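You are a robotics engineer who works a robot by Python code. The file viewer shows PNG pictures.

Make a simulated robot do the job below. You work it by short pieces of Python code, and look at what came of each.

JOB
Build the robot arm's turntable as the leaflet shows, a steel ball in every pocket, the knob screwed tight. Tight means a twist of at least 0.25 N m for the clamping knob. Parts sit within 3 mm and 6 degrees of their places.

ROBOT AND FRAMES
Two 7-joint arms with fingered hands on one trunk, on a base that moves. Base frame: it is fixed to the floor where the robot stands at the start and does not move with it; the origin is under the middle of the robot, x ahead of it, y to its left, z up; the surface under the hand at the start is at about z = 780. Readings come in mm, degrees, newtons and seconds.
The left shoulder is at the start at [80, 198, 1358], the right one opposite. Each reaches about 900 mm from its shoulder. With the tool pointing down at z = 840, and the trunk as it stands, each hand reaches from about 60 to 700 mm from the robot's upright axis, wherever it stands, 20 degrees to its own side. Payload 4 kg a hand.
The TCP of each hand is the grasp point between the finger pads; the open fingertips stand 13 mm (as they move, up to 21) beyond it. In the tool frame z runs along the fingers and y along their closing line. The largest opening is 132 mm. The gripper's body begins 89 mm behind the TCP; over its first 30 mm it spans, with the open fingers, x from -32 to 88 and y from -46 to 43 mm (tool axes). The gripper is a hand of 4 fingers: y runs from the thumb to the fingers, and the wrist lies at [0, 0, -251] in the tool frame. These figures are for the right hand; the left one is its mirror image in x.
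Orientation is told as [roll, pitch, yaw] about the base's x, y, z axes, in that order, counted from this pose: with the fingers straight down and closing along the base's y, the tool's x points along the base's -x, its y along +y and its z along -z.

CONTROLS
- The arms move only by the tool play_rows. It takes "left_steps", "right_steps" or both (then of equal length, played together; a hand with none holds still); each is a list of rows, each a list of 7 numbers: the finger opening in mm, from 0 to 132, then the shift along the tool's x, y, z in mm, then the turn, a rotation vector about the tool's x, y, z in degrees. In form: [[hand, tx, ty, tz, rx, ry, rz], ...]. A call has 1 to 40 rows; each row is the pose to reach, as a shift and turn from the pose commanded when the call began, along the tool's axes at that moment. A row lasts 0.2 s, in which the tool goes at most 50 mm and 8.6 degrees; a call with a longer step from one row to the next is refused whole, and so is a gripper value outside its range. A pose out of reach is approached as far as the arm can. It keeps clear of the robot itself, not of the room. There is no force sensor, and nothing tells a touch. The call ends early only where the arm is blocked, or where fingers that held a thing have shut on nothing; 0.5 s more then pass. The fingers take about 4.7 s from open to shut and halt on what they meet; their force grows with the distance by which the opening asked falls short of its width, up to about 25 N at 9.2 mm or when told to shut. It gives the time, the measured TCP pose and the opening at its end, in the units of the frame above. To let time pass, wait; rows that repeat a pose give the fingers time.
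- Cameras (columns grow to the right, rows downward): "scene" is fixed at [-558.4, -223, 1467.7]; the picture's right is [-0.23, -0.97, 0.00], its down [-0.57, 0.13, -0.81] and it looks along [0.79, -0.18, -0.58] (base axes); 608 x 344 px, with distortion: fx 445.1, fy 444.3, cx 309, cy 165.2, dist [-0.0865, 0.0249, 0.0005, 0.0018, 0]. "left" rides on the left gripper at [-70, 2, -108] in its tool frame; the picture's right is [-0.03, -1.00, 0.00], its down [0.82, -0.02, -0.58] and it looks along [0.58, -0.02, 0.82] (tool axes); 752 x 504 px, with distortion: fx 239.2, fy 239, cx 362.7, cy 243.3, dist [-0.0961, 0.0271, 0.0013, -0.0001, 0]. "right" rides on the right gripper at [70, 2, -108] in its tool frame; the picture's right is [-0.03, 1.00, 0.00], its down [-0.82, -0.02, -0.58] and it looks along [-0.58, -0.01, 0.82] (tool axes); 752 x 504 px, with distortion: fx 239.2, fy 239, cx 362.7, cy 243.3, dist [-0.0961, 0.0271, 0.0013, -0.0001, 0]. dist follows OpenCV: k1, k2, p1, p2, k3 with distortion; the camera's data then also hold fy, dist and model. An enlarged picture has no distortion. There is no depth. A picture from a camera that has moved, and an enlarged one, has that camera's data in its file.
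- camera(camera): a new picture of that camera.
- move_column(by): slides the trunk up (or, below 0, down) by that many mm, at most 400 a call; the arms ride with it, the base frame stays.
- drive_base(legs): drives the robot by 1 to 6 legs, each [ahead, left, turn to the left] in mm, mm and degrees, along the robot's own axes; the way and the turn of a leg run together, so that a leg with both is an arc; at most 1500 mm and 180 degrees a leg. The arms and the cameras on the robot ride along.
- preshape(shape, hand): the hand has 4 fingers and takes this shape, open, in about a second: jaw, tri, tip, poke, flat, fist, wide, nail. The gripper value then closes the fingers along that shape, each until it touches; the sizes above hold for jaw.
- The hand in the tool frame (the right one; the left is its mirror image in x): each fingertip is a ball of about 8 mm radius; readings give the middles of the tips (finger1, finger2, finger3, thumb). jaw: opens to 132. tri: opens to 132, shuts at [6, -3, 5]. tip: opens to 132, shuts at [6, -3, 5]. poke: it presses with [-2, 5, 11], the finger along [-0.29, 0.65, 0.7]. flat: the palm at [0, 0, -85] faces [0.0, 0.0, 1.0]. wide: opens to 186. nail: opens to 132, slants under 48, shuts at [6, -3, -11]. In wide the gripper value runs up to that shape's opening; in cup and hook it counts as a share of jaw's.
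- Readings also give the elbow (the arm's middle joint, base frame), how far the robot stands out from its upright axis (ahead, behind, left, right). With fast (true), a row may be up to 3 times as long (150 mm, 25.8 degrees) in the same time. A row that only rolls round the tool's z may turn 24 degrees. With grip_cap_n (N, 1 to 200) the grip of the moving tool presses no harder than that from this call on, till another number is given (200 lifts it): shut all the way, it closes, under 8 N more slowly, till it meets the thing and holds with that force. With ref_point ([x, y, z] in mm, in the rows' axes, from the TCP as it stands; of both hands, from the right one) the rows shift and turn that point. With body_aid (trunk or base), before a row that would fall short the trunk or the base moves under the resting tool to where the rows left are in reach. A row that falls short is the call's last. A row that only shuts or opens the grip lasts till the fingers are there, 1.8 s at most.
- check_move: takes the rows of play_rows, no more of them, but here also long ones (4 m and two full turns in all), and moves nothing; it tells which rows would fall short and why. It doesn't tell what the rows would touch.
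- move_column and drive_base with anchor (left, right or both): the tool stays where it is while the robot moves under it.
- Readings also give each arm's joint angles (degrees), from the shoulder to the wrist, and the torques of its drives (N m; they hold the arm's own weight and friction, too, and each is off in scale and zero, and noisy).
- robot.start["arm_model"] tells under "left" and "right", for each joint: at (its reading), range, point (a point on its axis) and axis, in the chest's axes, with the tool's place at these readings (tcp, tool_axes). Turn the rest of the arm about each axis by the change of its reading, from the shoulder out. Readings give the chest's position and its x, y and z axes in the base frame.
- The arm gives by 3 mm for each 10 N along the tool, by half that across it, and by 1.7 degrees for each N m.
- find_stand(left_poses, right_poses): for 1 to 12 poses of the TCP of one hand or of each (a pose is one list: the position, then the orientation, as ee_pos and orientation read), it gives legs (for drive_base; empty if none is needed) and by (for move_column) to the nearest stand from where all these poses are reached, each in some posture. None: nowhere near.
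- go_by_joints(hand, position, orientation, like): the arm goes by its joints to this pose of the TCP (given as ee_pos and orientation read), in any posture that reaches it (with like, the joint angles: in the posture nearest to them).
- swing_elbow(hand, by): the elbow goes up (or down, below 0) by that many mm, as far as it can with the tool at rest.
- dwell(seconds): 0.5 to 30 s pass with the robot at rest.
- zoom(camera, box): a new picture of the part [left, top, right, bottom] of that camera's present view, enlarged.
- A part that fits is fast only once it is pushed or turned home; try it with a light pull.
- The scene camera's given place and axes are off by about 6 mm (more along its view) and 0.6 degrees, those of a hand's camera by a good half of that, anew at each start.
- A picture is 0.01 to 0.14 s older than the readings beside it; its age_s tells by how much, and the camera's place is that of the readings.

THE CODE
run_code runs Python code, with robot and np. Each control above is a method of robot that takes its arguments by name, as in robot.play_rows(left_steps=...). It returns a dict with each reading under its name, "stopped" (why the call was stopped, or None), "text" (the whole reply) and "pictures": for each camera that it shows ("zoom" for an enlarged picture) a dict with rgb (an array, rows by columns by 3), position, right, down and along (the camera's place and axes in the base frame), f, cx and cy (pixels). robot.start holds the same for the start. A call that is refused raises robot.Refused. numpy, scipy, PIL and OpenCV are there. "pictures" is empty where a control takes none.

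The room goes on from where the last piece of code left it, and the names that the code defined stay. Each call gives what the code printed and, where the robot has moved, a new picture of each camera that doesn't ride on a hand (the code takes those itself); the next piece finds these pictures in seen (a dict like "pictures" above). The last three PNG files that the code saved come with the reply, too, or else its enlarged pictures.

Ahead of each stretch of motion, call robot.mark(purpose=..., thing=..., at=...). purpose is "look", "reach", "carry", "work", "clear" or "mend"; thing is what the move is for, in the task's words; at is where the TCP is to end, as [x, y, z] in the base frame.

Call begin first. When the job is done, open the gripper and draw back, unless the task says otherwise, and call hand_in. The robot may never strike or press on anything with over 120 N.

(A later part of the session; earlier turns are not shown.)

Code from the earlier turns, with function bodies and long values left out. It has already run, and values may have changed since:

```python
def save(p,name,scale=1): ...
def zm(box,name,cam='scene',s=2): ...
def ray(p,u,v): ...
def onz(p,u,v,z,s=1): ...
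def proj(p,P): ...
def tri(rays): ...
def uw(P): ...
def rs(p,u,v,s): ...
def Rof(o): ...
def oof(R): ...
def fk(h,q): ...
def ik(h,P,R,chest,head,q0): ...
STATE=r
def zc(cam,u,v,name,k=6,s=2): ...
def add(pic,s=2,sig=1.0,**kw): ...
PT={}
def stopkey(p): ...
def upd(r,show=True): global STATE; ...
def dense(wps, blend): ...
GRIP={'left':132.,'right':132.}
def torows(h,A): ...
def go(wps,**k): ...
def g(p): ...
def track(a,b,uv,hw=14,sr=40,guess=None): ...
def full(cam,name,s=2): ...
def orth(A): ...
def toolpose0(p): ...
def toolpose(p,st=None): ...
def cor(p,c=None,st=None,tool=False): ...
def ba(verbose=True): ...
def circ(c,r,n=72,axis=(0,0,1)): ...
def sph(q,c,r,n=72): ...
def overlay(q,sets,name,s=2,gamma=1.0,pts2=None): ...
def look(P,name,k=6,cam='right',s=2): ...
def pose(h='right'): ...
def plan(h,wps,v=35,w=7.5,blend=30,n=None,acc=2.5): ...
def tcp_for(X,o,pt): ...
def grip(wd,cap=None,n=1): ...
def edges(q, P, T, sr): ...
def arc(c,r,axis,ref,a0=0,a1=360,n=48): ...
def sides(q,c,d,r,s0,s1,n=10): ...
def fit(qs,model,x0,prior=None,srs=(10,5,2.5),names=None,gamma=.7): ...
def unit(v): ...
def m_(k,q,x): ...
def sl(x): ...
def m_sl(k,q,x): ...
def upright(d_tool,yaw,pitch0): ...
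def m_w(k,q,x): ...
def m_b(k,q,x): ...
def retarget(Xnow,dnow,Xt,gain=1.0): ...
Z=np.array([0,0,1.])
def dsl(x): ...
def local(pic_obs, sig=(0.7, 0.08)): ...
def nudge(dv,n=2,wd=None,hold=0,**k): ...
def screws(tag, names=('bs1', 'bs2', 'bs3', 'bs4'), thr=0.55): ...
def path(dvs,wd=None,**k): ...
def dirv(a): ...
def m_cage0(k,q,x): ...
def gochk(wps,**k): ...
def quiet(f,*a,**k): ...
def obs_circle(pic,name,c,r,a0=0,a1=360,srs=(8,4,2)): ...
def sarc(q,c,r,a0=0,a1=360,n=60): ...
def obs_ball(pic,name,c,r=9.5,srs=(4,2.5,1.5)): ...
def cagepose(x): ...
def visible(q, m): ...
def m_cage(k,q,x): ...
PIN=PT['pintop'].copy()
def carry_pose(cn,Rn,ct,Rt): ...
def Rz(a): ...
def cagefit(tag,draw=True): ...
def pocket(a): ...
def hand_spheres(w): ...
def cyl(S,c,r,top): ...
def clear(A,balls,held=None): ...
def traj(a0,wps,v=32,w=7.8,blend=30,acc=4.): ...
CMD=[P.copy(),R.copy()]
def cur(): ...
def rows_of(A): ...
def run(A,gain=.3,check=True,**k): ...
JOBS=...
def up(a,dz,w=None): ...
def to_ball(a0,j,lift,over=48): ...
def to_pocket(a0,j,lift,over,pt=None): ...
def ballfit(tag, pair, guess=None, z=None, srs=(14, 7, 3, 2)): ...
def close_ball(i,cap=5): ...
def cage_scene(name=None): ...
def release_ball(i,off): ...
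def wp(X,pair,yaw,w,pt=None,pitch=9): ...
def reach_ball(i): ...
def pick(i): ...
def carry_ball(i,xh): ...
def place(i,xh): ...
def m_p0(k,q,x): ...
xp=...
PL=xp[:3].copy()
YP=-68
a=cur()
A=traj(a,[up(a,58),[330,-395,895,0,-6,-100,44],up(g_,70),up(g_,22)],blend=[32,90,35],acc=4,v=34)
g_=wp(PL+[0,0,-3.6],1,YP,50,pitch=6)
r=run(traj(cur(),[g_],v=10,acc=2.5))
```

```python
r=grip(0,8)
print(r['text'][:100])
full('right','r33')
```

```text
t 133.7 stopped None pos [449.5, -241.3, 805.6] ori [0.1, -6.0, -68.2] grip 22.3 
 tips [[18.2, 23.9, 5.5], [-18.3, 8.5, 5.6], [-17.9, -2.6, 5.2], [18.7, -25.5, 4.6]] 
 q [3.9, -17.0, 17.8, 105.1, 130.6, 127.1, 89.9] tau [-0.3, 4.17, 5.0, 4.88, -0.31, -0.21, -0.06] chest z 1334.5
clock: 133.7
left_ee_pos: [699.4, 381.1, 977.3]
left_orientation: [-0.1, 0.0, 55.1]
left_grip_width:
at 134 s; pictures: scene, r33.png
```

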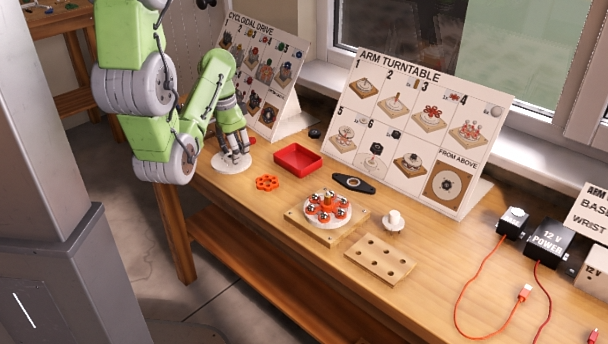

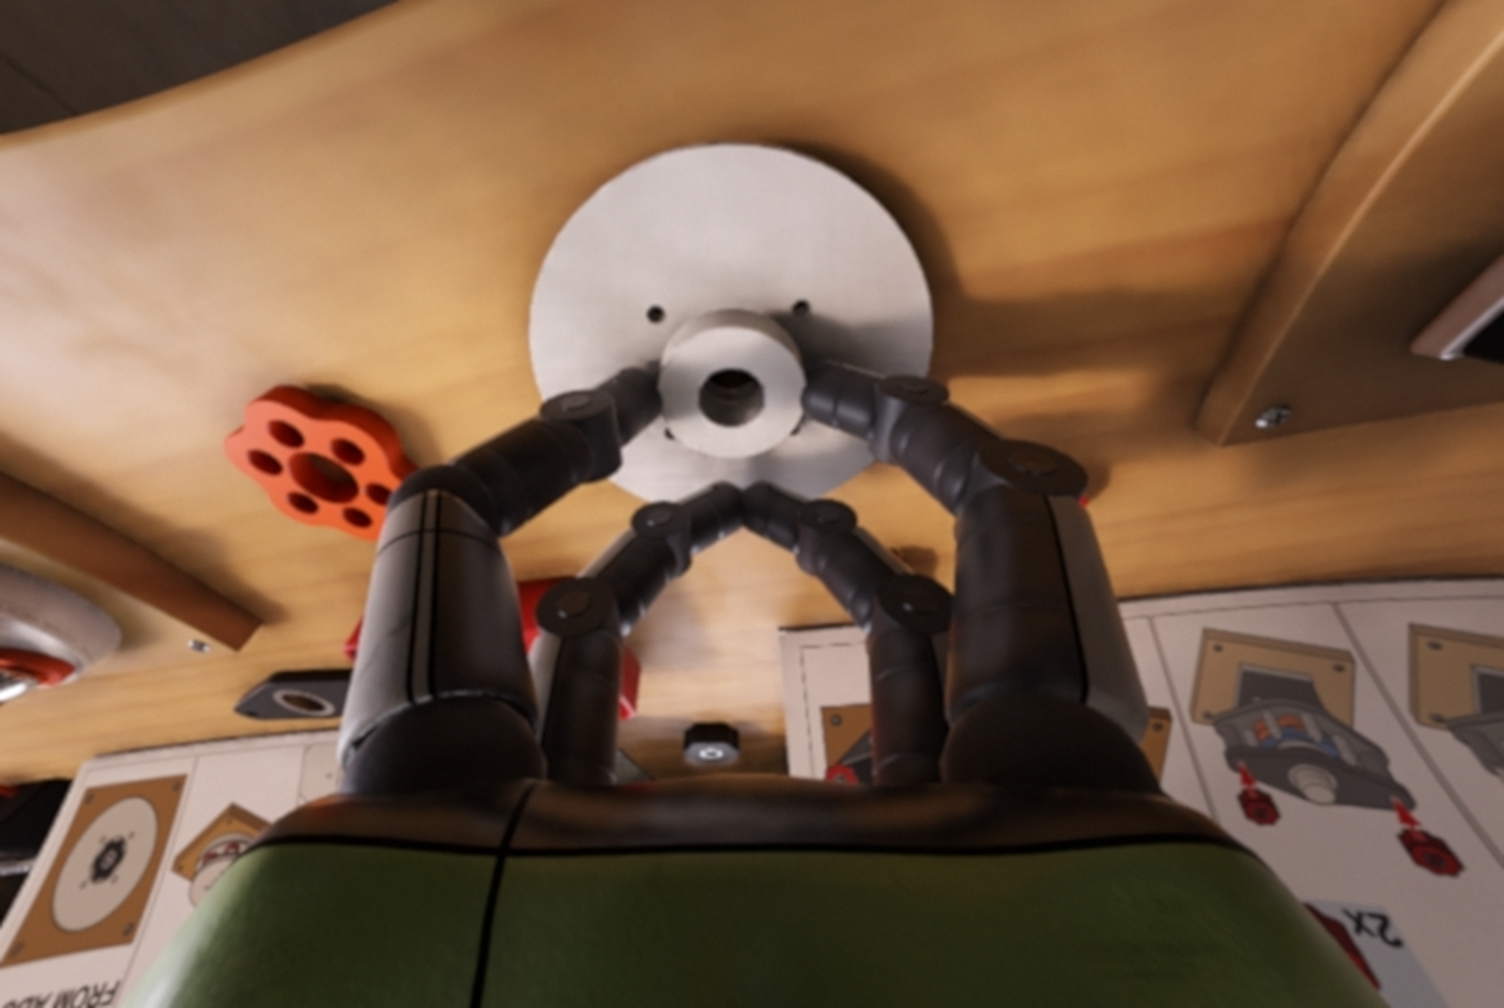

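```python
look(PL,'p33',2.2)
x33=fit([cor('p33')],m_p0,[*PL,8.42,18.79,12.13,53.98],prior=[5,5,5,.02,.02,.02,.02])
P,R=pose();print('in tool',R.T@(x33[:3]-P))
tp=wp(np.r_[PIN[:2],847-1.7],1,-56.7,0,pitch=6)
robot.mark(purpose='carry',thing='top plate',at=[float(v) for v in tp[:3]])
a=cur()
r=run(traj(a,[up(a,36,0)],v=10,acc=2.5))
P,R=pose()
look(PL+[0,0,35],'p34',2.2)
x34=fit([cor('p34')],m_p0,[*(PL+[0,0,35]),8.42,18.79,12.13,53.98],prior=[5,5,5,.02,.02,.02,.02],names=['o.png'])
print('in tool',R.T@(x34[:3]-P))
```

```text
fit [ 442.53 -225.84  800.75    8.42   18.79   12.13   53.98] median px 0.45 n 147
in tool [17.78 -0.77  2.92]
t 135.2 stopped None pos [449.5, -241.5, 839.0] ori [0.0, -6.0, -68.1] grip 22.3 
 tips [[18.2, 23.9, 5.5], [-18.3, 8.5, 5.6], [-17.9, -2.6, 5.2], [18.7, -25.5, 4.6]] 
 q [3.8, -18.7, 23.2, 107.0, 123.9, 136.6, 83.1] tau [-0.66, 5.93, 7.43, 5.76, -0.36, -0.17, -0.11] chest z 1333.2
6 rows; err [-0.47 -0.74 -1.01] [-0.12  0.04 -0.06]
fit [ 442.31 -226.39  834.73    8.42   18.8    12.13   53.98] median px 0.49 n 147
in tool [17.81 -0.92  3.07]
at 135 s; pictures: scene, p33.png, p34.png, o.png
```

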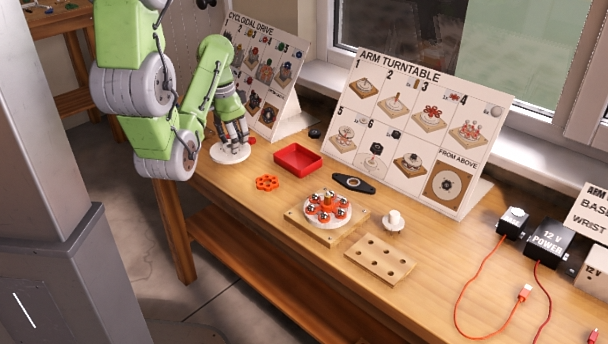

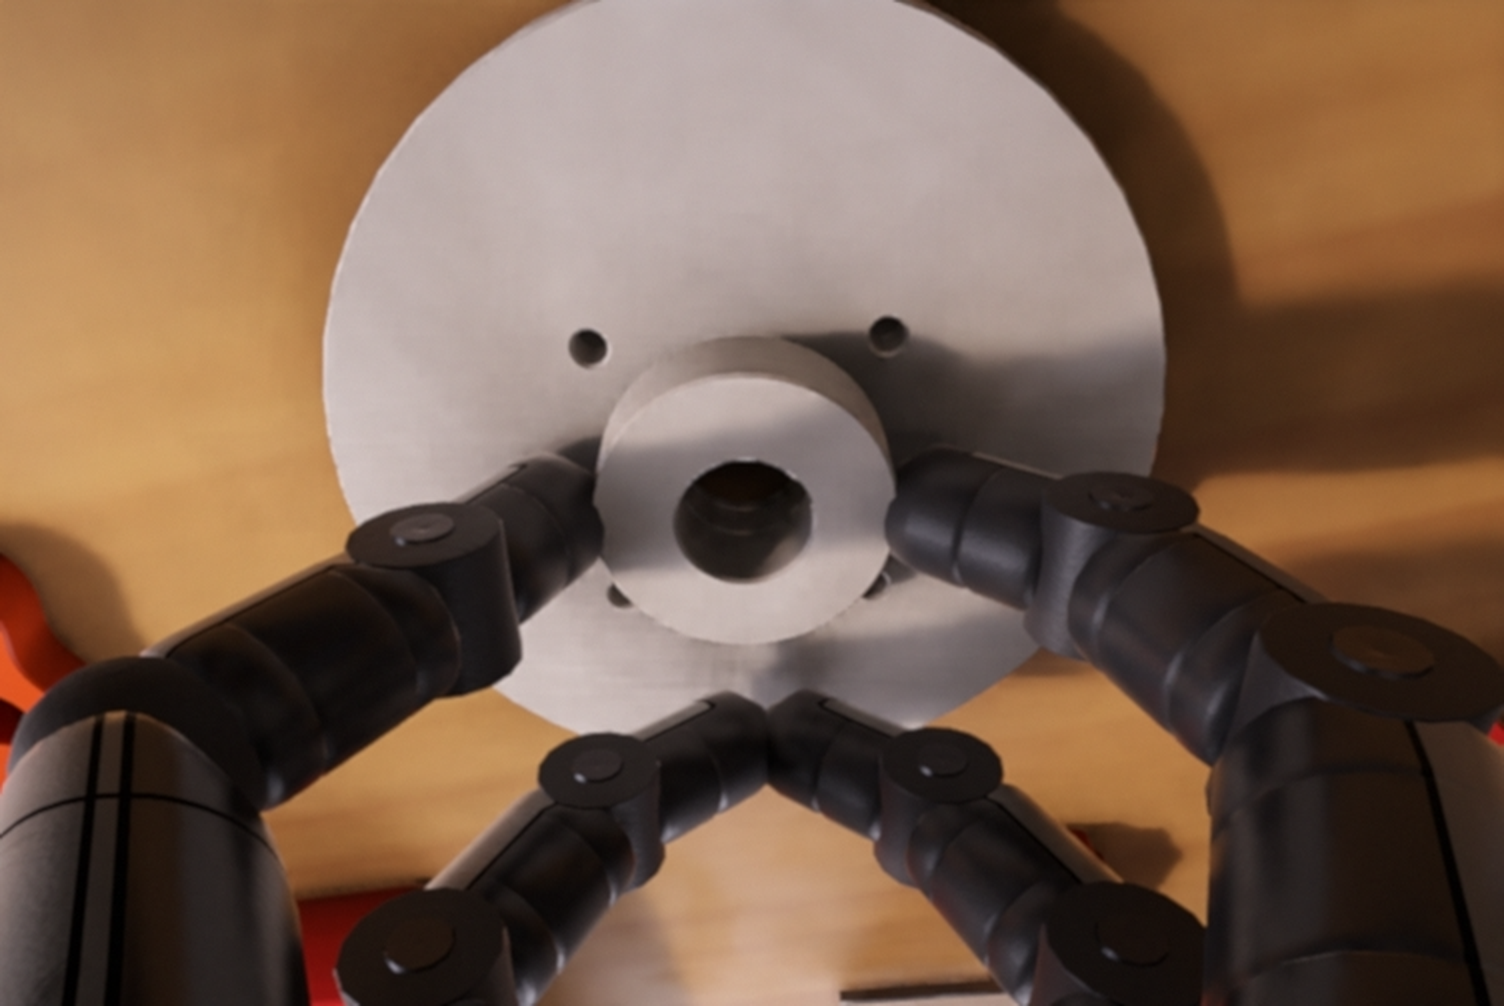

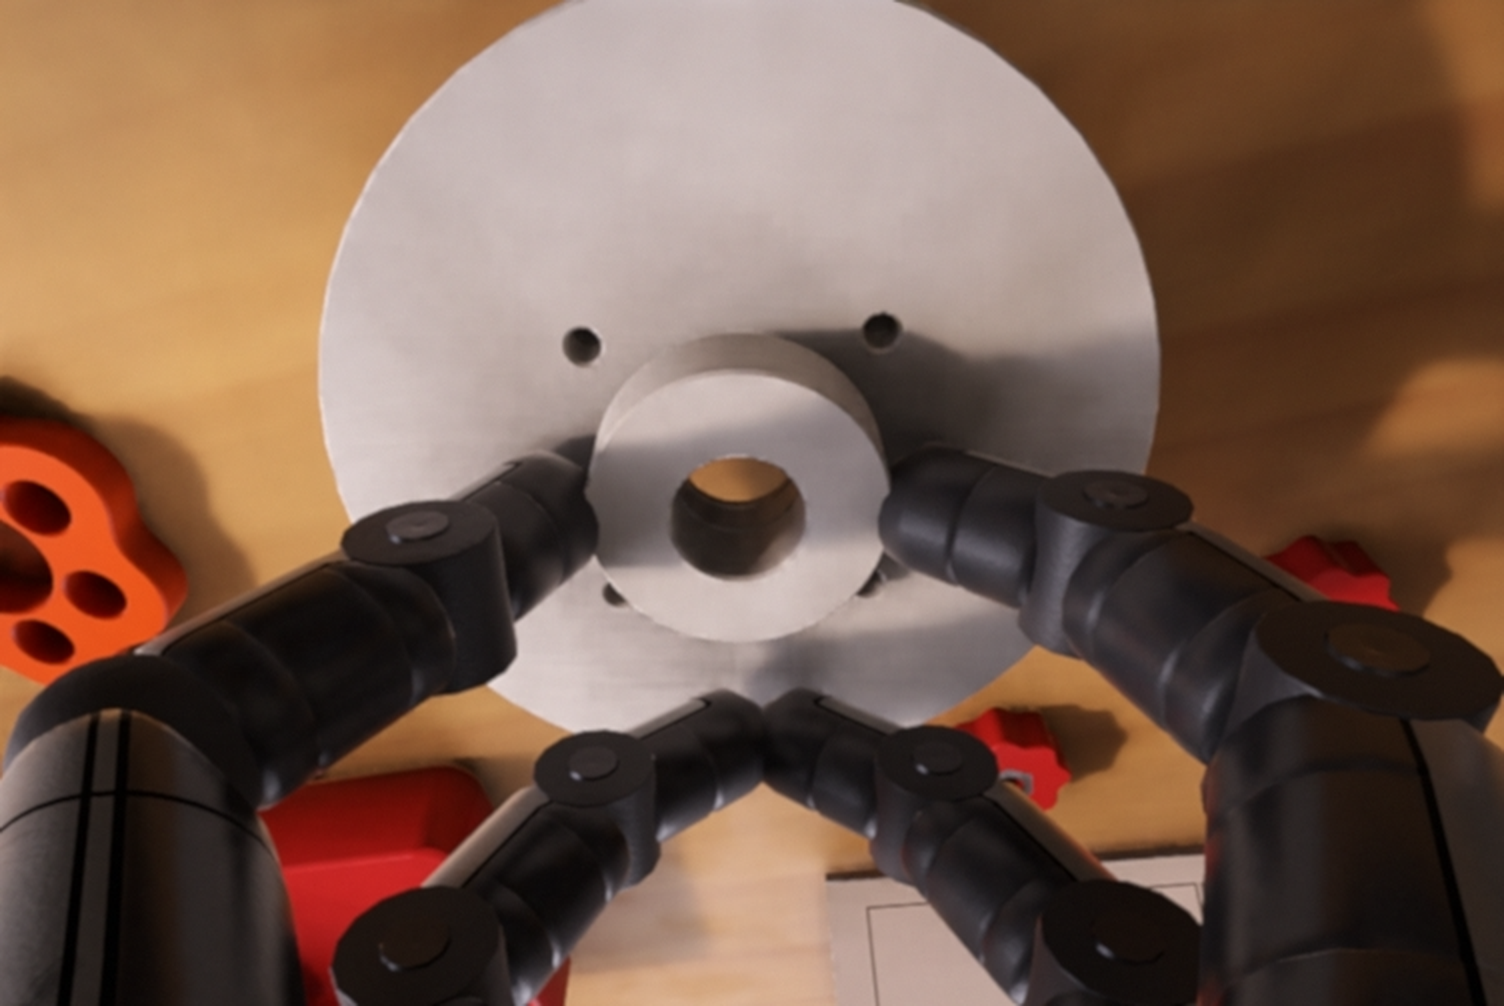

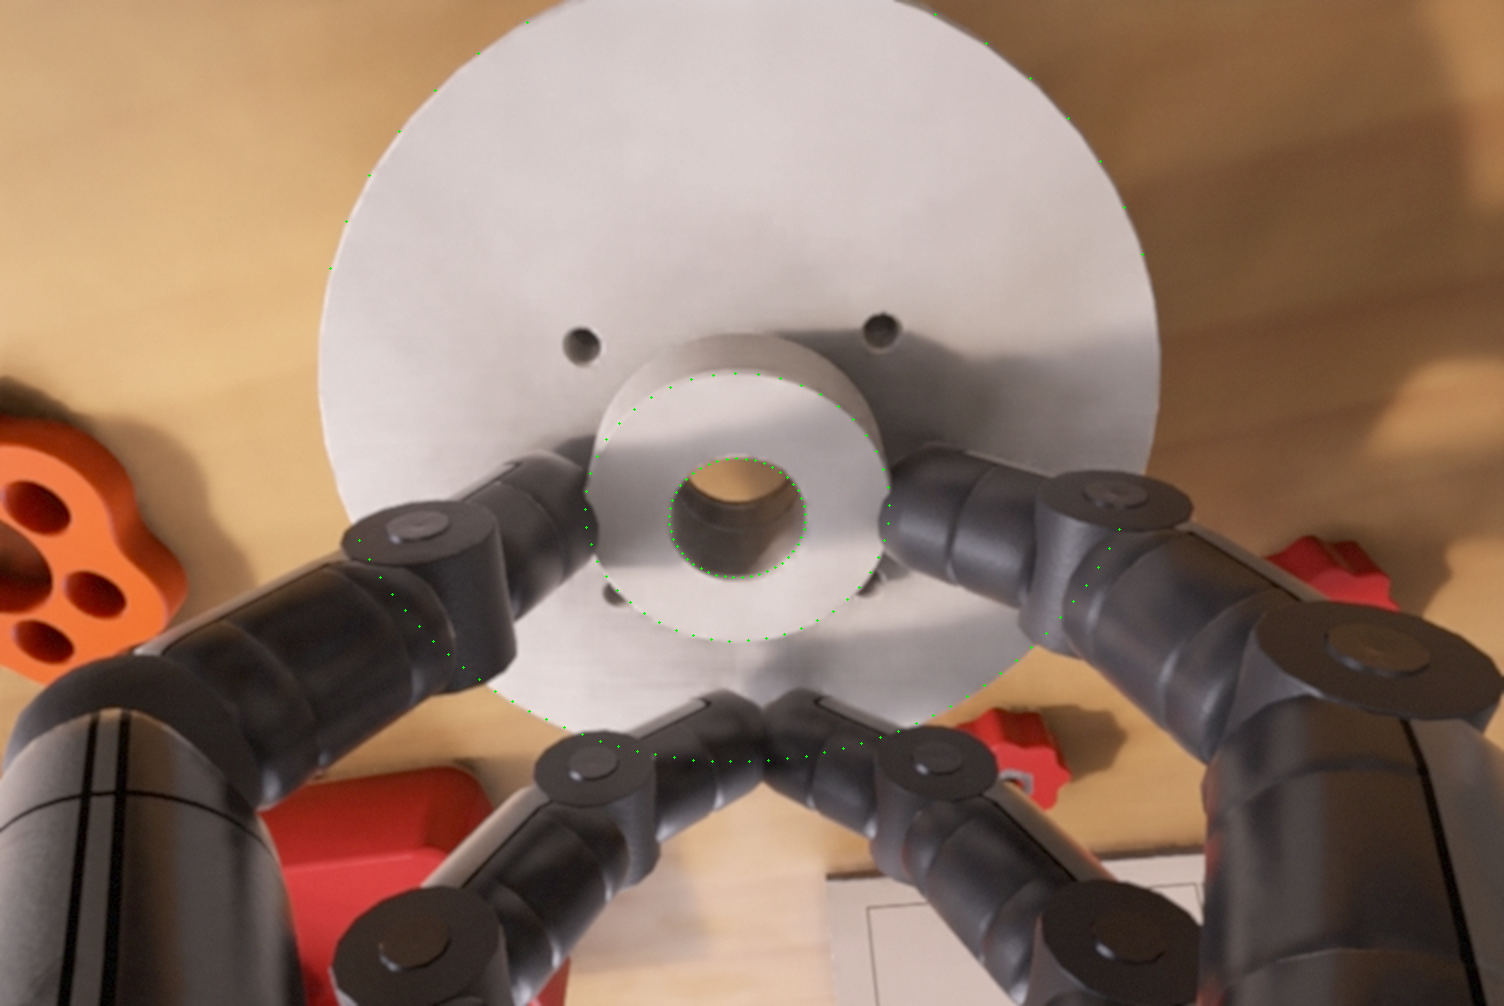

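```python
PTOOL=[17.8,-.9,3.0];YQ=-56.7
def pw(X,yaw=YQ): return wp(np.array(X,float),1,yaw,0,pt=PTOOL,pitch=6)
wps=[pw([432,-255,878],-66.5),pw([330,-385,900],-61),pw([PIN[0],PIN[1],900]),pw([PIN[0],PIN[1],884])]
A=traj(cur(),wps,v=26,blend=30,acc=5)
print(A[:,:3].round(0))
r=run(A)
full('right','r35')
look(PIN,'s35',6,'scene')
look(np.r_[PIN[:2],884],'p35',2.2)
```

```text
[[ 449. -243.  843.]
 [ 447. -250.  852.]
 [ 442. -262.  869.]
 [ 431. -280.  883.]
 [ 417. -300.  888.]
 [ 401. -320.  891.]
 [ 386. -340.  895.]
 [ 371. -360.  898.]
 [ 355. -379.  901.]
 [ 336. -396.  904.]
 [ 313. -406.  905.]
 [ 288. -411.  905.]
 [ 264. -417.  905.]
 [ 239. -422.  905.]
 [ 215. -428.  905.]
 [ 195. -432.  903.]
 [ 184. -434.  896.]
 [ 182. -435.  890.]
 [ 182. -435.  889.]]
t 139.3 stopped None pos [183.3, -434.7, 887.9] ori [-0.1, -6.0, -56.5] grip 22.3 
 tips [[18.2, 23.9, 5.5], [-18.3, 8.5, 5.6], [-17.9, -2.6, 5.2], [18.7, -25.5, 4.6]] 
 q [71.7, -26.9, 46.1, 96.6, 126.9, 143.5, 1.2] tau [-0.82, 5.95, 8.77, 6.24, -0.17, -0.24, -0.04] chest z 1334.1
19 rows; err [ 1.3  -0.4  -0.53] [-0.07  0.04  0.27]
at 139 s; pictures: scene, r35.png, s35.png, p35.png
```

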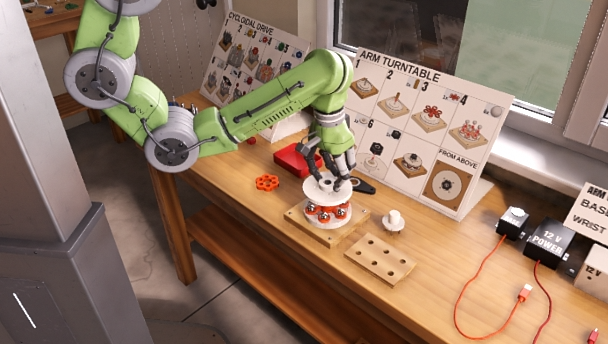

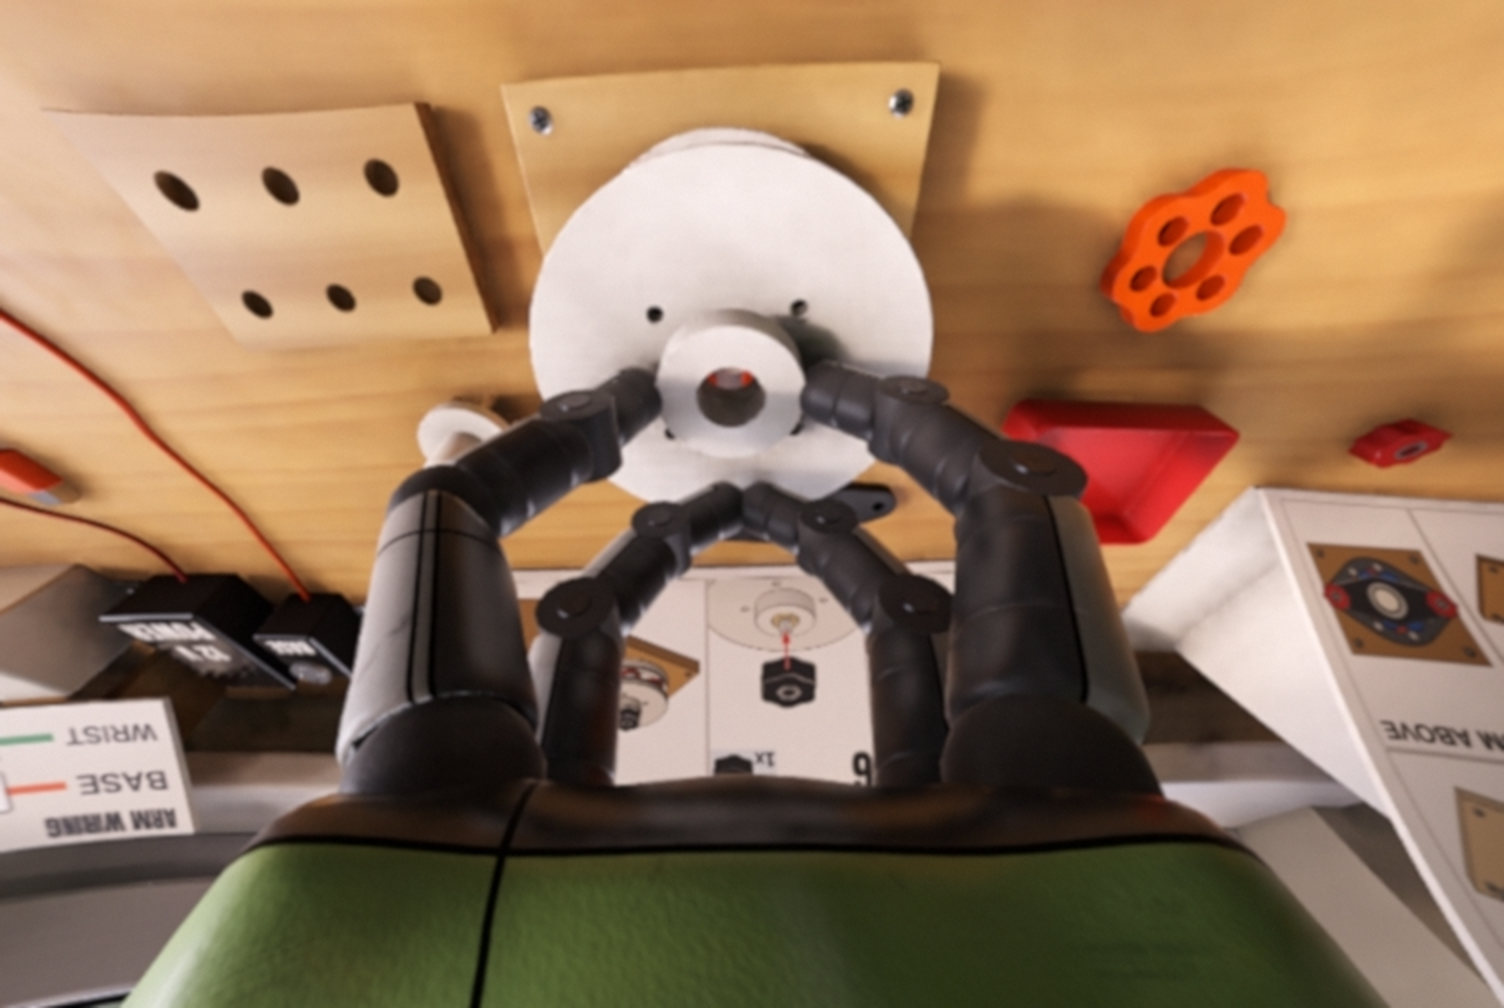

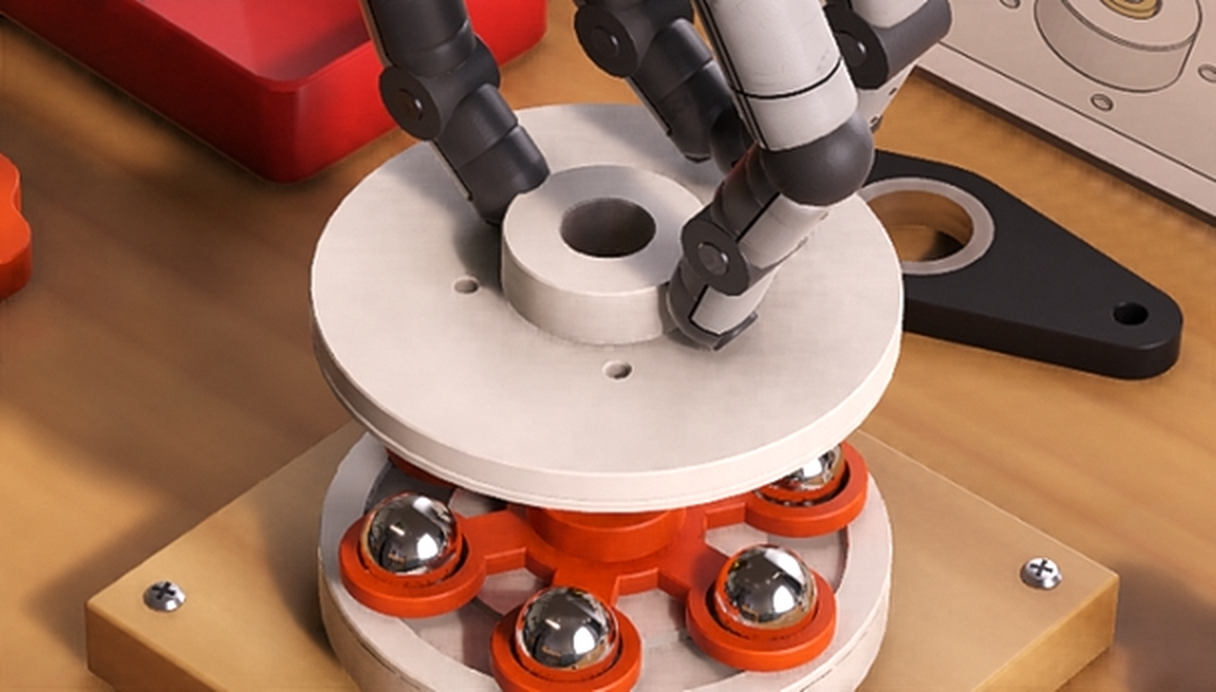

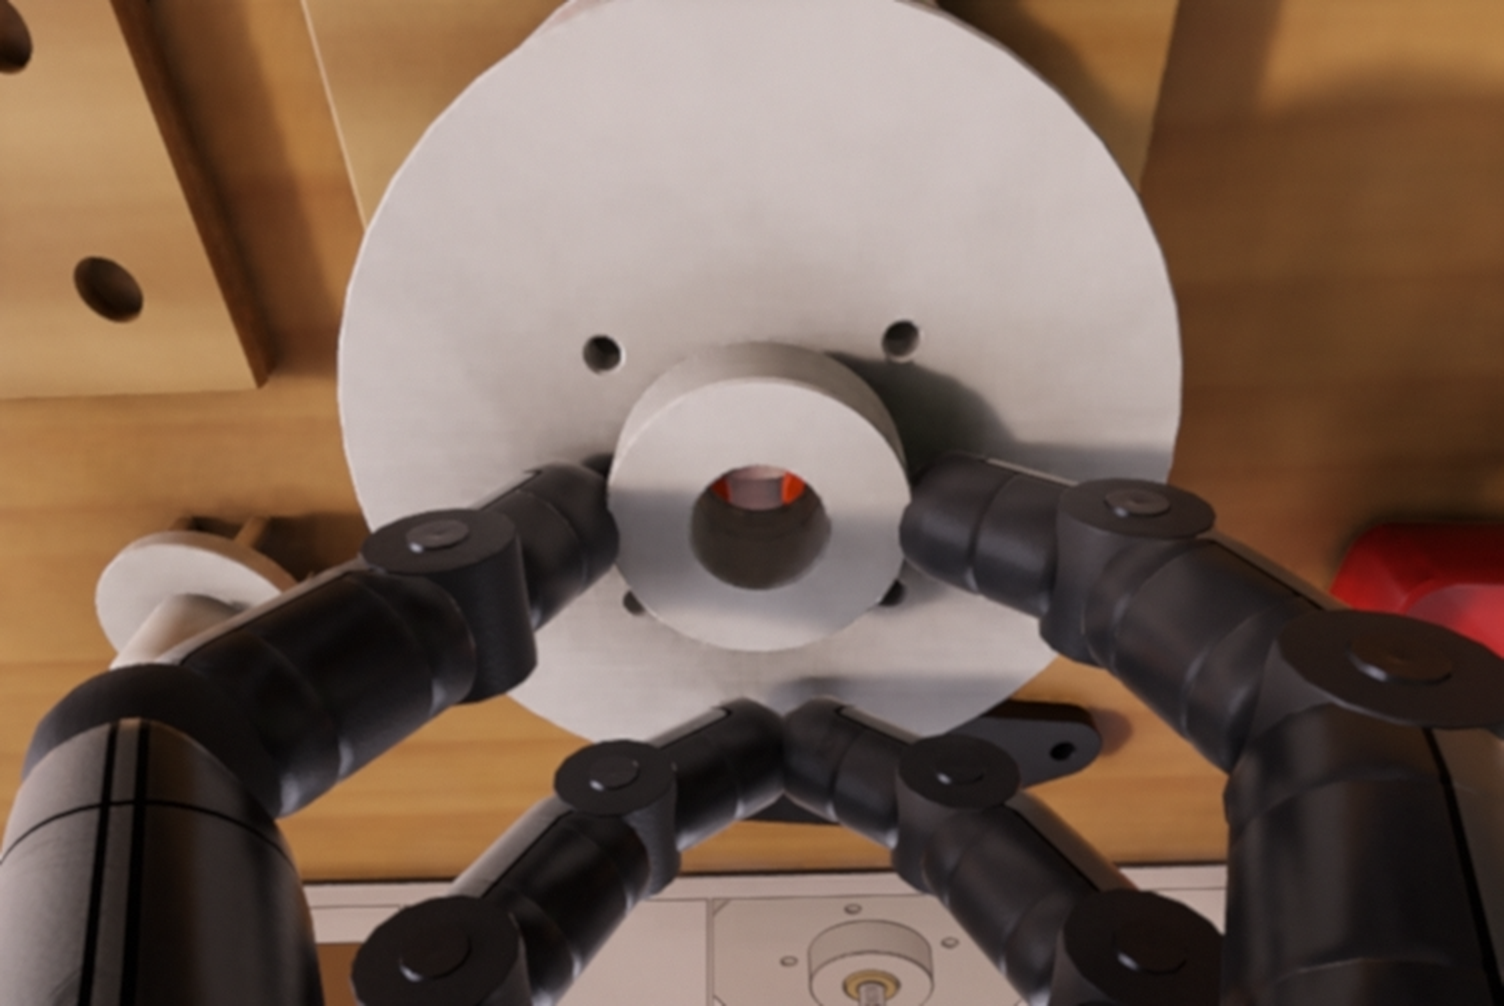

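```python
def m_p1(k,q,x):
    c=x[:3];ax=unit(np.array([x[3],x[4],57.3]));v=q['position']-c
    if q['cam']=='scene':
        return [arc(c,8.42,ax,v),arc(c,18.79,ax,v,-80,40,20),arc(c-12.13*ax,53.98,ax,v,-130,130)]
    return [arc(c,8.42,ax,v),arc(c,18.79,ax,v),arc(c-12.13*ax,53.98,ax,v,-110,110)]
def meas(tag,z):
    screws(tag)
    look(np.r_[PIN[:2],z-12],tag+'p',2.0);look(np.r_[PIN[:2],z-20],tag+'s',6,'scene')
    qs=[cor(tag+'p'),cor(tag+'s')];x0=[PIN[0]+.5,PIN[1],z,0,0]
    a=fit(qs[:1],m_p1,x0,prior=[5,5,5,3,3]);b=fit(qs[1:],m_p1,a,prior=[5,5,.1,3,3])
    c=fit(qs,m_p1,a,prior=[5,5,5,3,3],names=['o1.png','o2.png'])
    print('off hand',a[:2]-PIN[:2],'scene',b[:2]-PIN[:2],'both',c[:2]-PIN[:2]);return c
xm=meas('m35',883.5)
P,R=pose();print(P+R@PTOOL-PIN, CMD[0]+CMD[1]@PTOOL-PIN)
```

```text
bs3 0.88 70 [ 0.36 -1.21]
bs4 0.95 70 [ 0.83 -1.01]
stop [-0.55  1.1  -0.78  0.01  0.    0.04] res [ 0.08  0.03 -0.07 -0.11]
fit [ 172.56 -419.83  883.05   -0.91    0.98] median px 0.35 n 141
fit [ 173.65 -419.98  883.04   -0.81    1.  ] median px 0.37 n 116
fit [ 172.61 -419.7   883.58   -0.64    0.79] median px 0.48 n 256
off hand [0.44 0.85] scene [1.53 0.7 ] both [0.5  0.98]
[ 0.67  0.64 25.74] [ 0.37 -0.14 26.9 ]
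at 139 s; pictures: m35s.png, o1.png, o2.png
```

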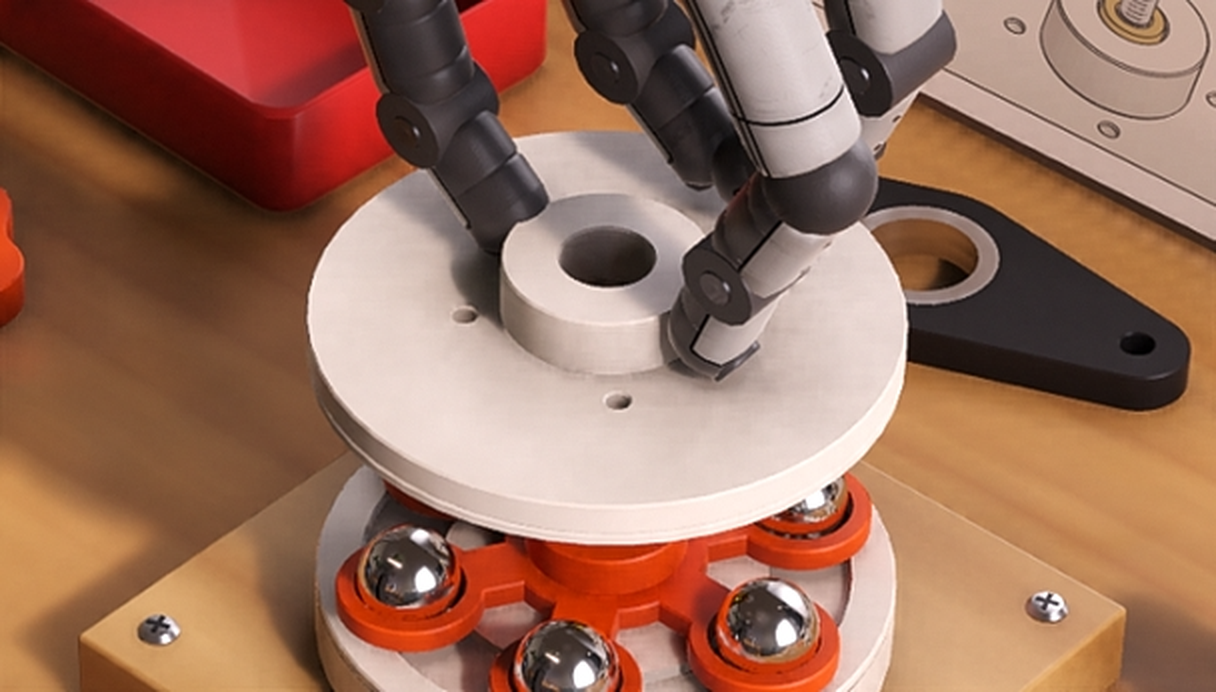

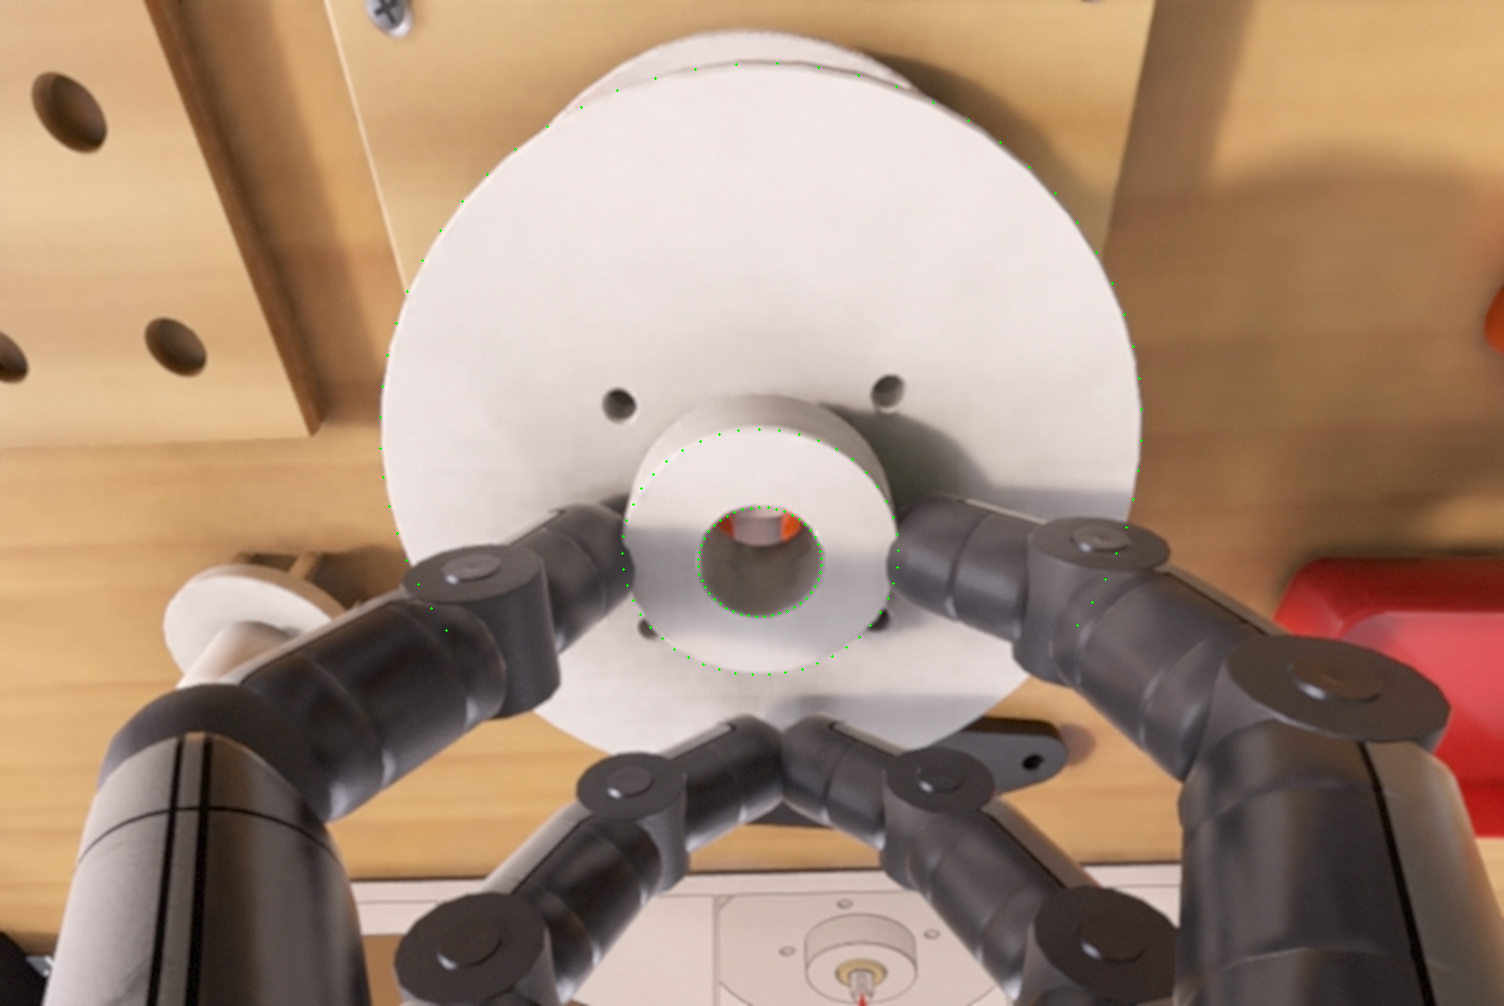

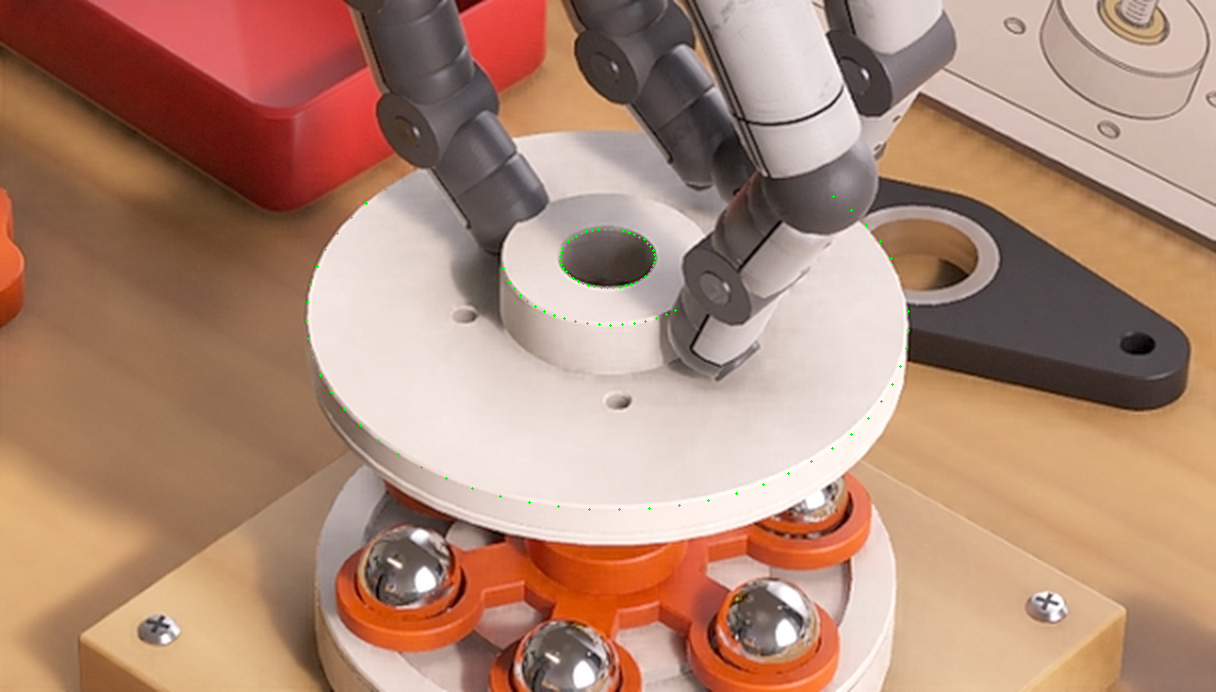

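```python
a=cur();b=a.copy();b[:3]+=[-.5,-.2,-15];b[6]=0
r=run(traj(a,[b],v=7,acc=2.5),gain=0)
xm=meas('m36',869)
```

```text
t 140.4 stopped None pos [182.5, -435.4, 873.0] ori [-0.1, -6.0, -56.5] grip 22.3 
 tips [[18.2, 23.9, 5.5], [-18.3, 8.5, 5.6], [-17.9, -2.6, 5.2], [18.7, -25.5, 4.6]] 
 q [71.9, -25.5, 42.5, 96.8, 129.8, 139.6, 4.0] tau [0.02, 5.91, 8.51, 6.23, -0.12, -0.26, 0.02] chest z 1334.1
4 rows; err [ 0.96 -0.67 -0.53] [0.   0.08 0.14]
bs3 0.87 70 [ 0.74 -0.7 ]
bs4 0.95 70 [ 1.17 -0.28]
stop [-0.99  0.45 -0.86 -0.01  0.01 -0.05] res [ 0.05 -0.12 -0.08  0.05]
fit [ 171.77 -421.08  867.82   -0.65    0.75] median px 0.27 n 141
fit [ 172.94 -421.08  867.81    0.09    0.59] median px 0.49 n 116
fit [ 171.86 -420.95  868.32   -0.34    0.43] median px 0.51 n 257
off hand [-0.35 -0.4 ] scene [ 0.82 -0.4 ] both [-0.25 -0.28]
at 140 s; pictures: scene, m36s.png, o1.png, o2.png
```

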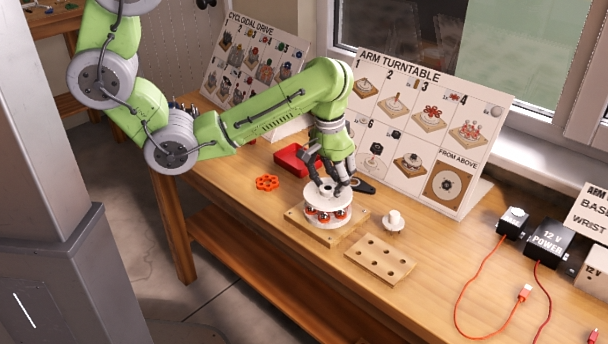

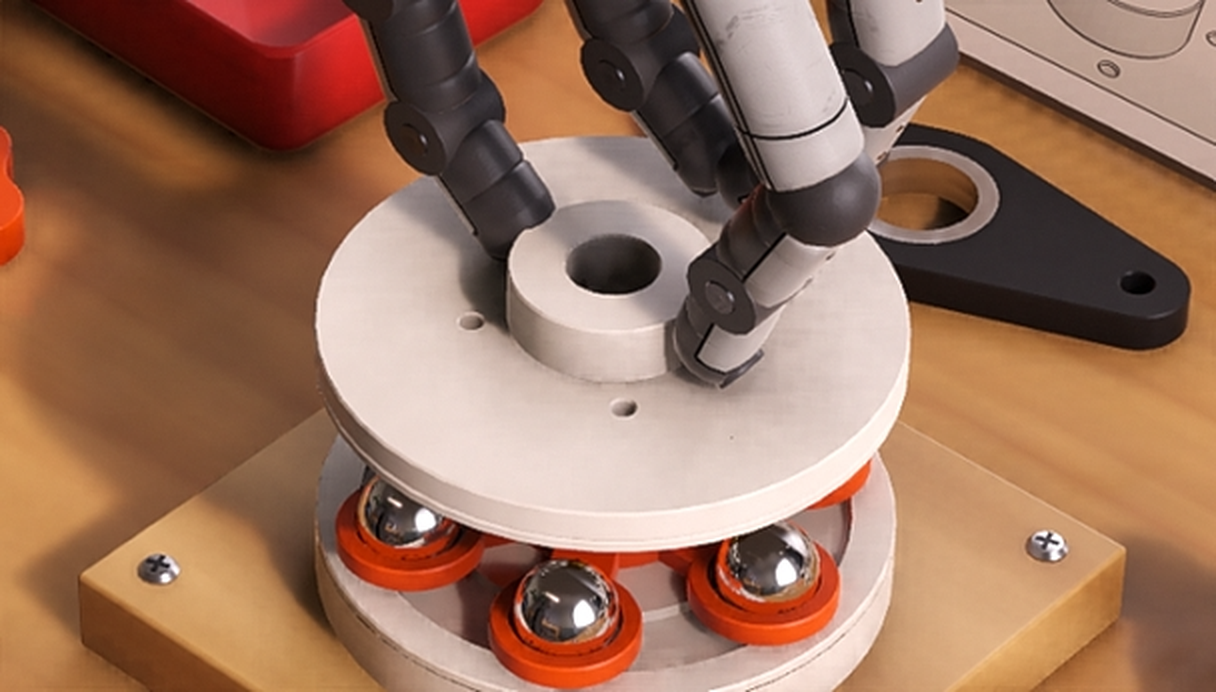

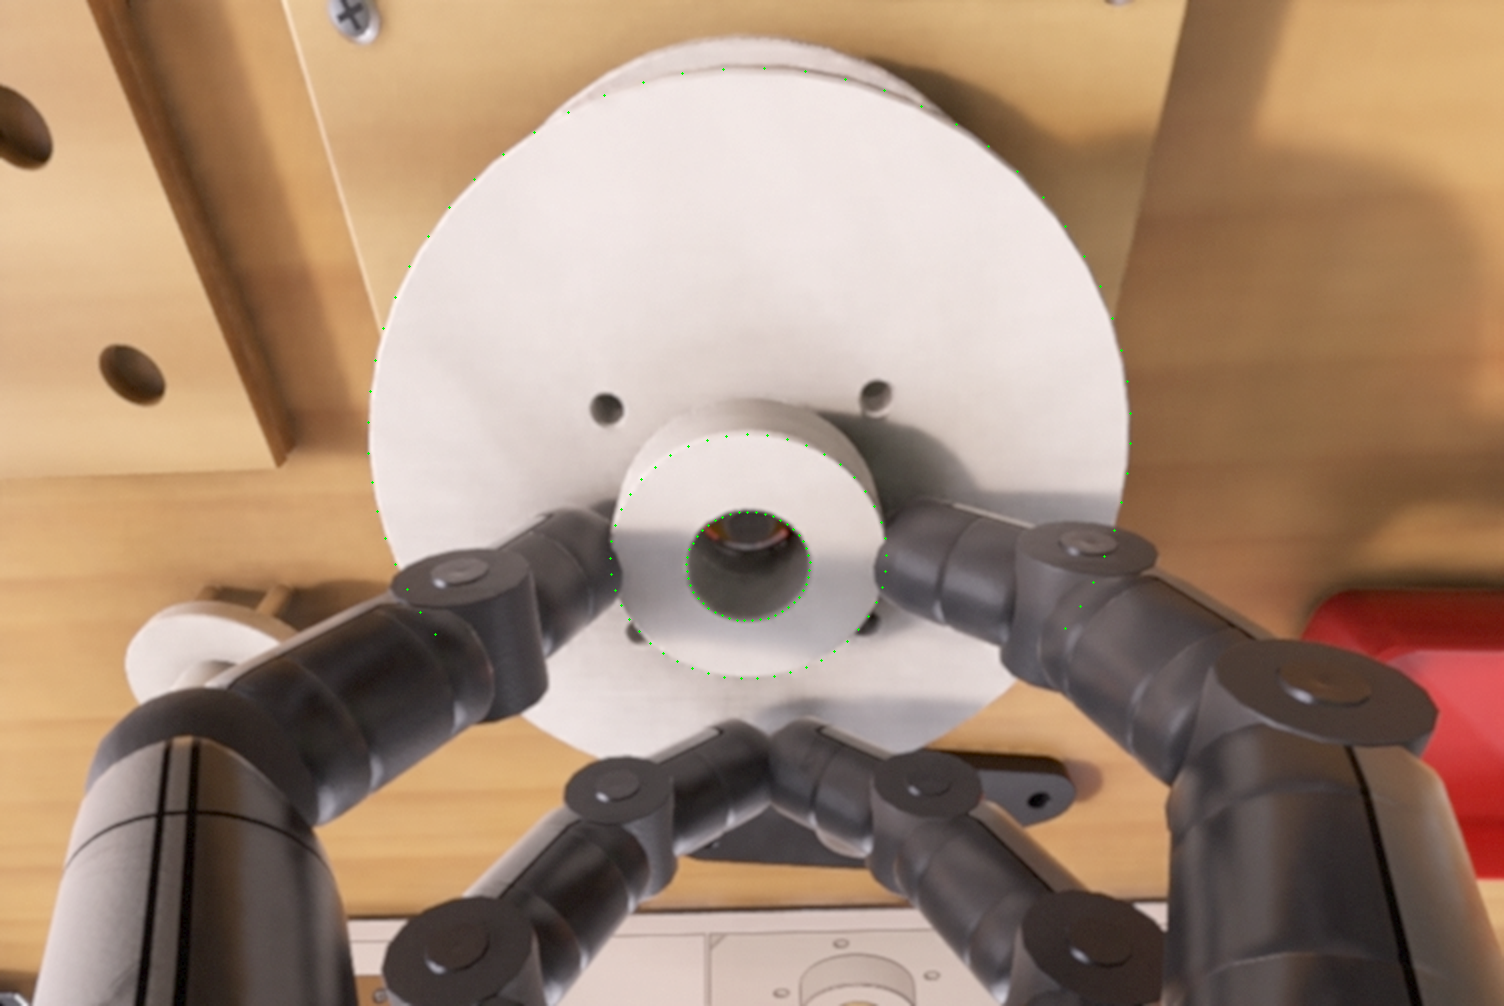

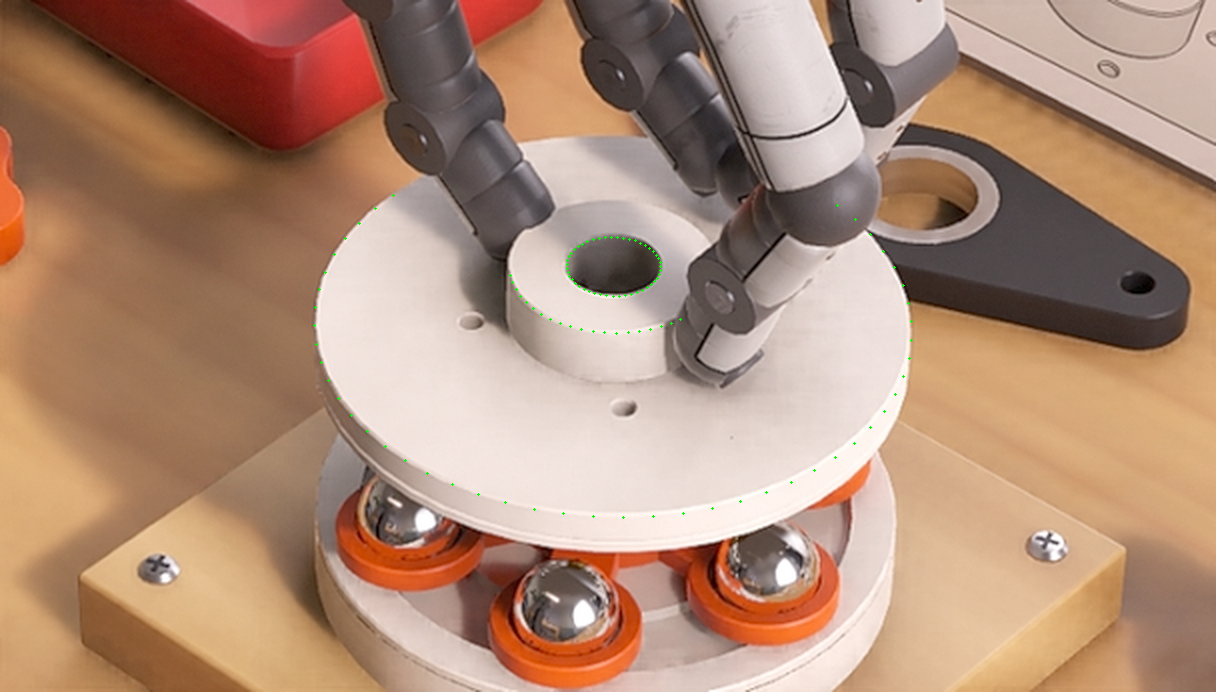

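```python
a=cur();b=a.copy();b[:3]+=[0,.4,-10];b[6]=0
r=run(traj(a,[b],v=3.5,acc=2),gain=0)
tq=STATE['right_joint torques']
if tq[3]>5.3 and abs(pose()[0][2]-b[2])<1.5:
    b=b.copy();b[2]-=10.5
    r=run(traj(cur(),[b],v=4,acc=2),gain=0)
xm=meas('m37',pose()[0][2]-4.9)
```

```text
t 141.5 stopped None pos [180.6, -434.5, 864.3] ori [-0.1, -6.0, -56.5] grip 22.3 
 tips [[18.2, 23.9, 5.5], [-18.3, 8.5, 5.6], [-17.9, -2.6, 5.2], [18.7, -25.5, 4.6]] 
 q [72.0, -25.0, 40.5, 97.0, 131.5, 137.2, 5.6] tau [0.14, 5.74, 8.61, 6.24, -0.13, -0.29, -0.08] chest z 1334.1
5 rows; err [-0.86 -0.26 -0.13] [-0.03  0.07  0.15]
t 142.6 stopped None pos [180.8, -435.8, 852.3] ori [-0.1, -6.0, -56.5] grip 22.3 
 tips [[18.2, 23.9, 5.5], [-18.3, 8.5, 5.6], [-17.9, -2.6, 5.2], [18.7, -25.5, 4.6]] 
 q [72.0, -24.3, 38.3, 97.0, 133.5, 134.3, 7.5] tau [-0.09, 6.35, 8.22, 6.08, -0.13, -0.23, -0.01] chest z 1334.1
4 rows; err [-0.99 -0.81 -0.64] [0.03 0.06 0.16]
bs3 0.84 70 [-0.72 -1.24]
bs4 0.94 70 [-0.39 -1.01]
stop [ 0.53  1.09 -0.51  0.01 -0.02 -0.  ] res [ 0.06 -0.01 -0.01 -0.03]
fit [ 171.27 -420.15  847.58   -1.02    1.11] median px 0.36 n 142
fit [ 172.8  -419.87  847.57   -0.34    1.45] median px 0.4 n 116
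fit [ 171.43 -420.01  848.08   -0.63    0.84] median px 0.59 n 258
off hand [-0.85  0.53] scene [0.68 0.81] both [-0.69  0.66]
at 143 s; pictures: scene, m37s.png, o1.png, o2.png
```

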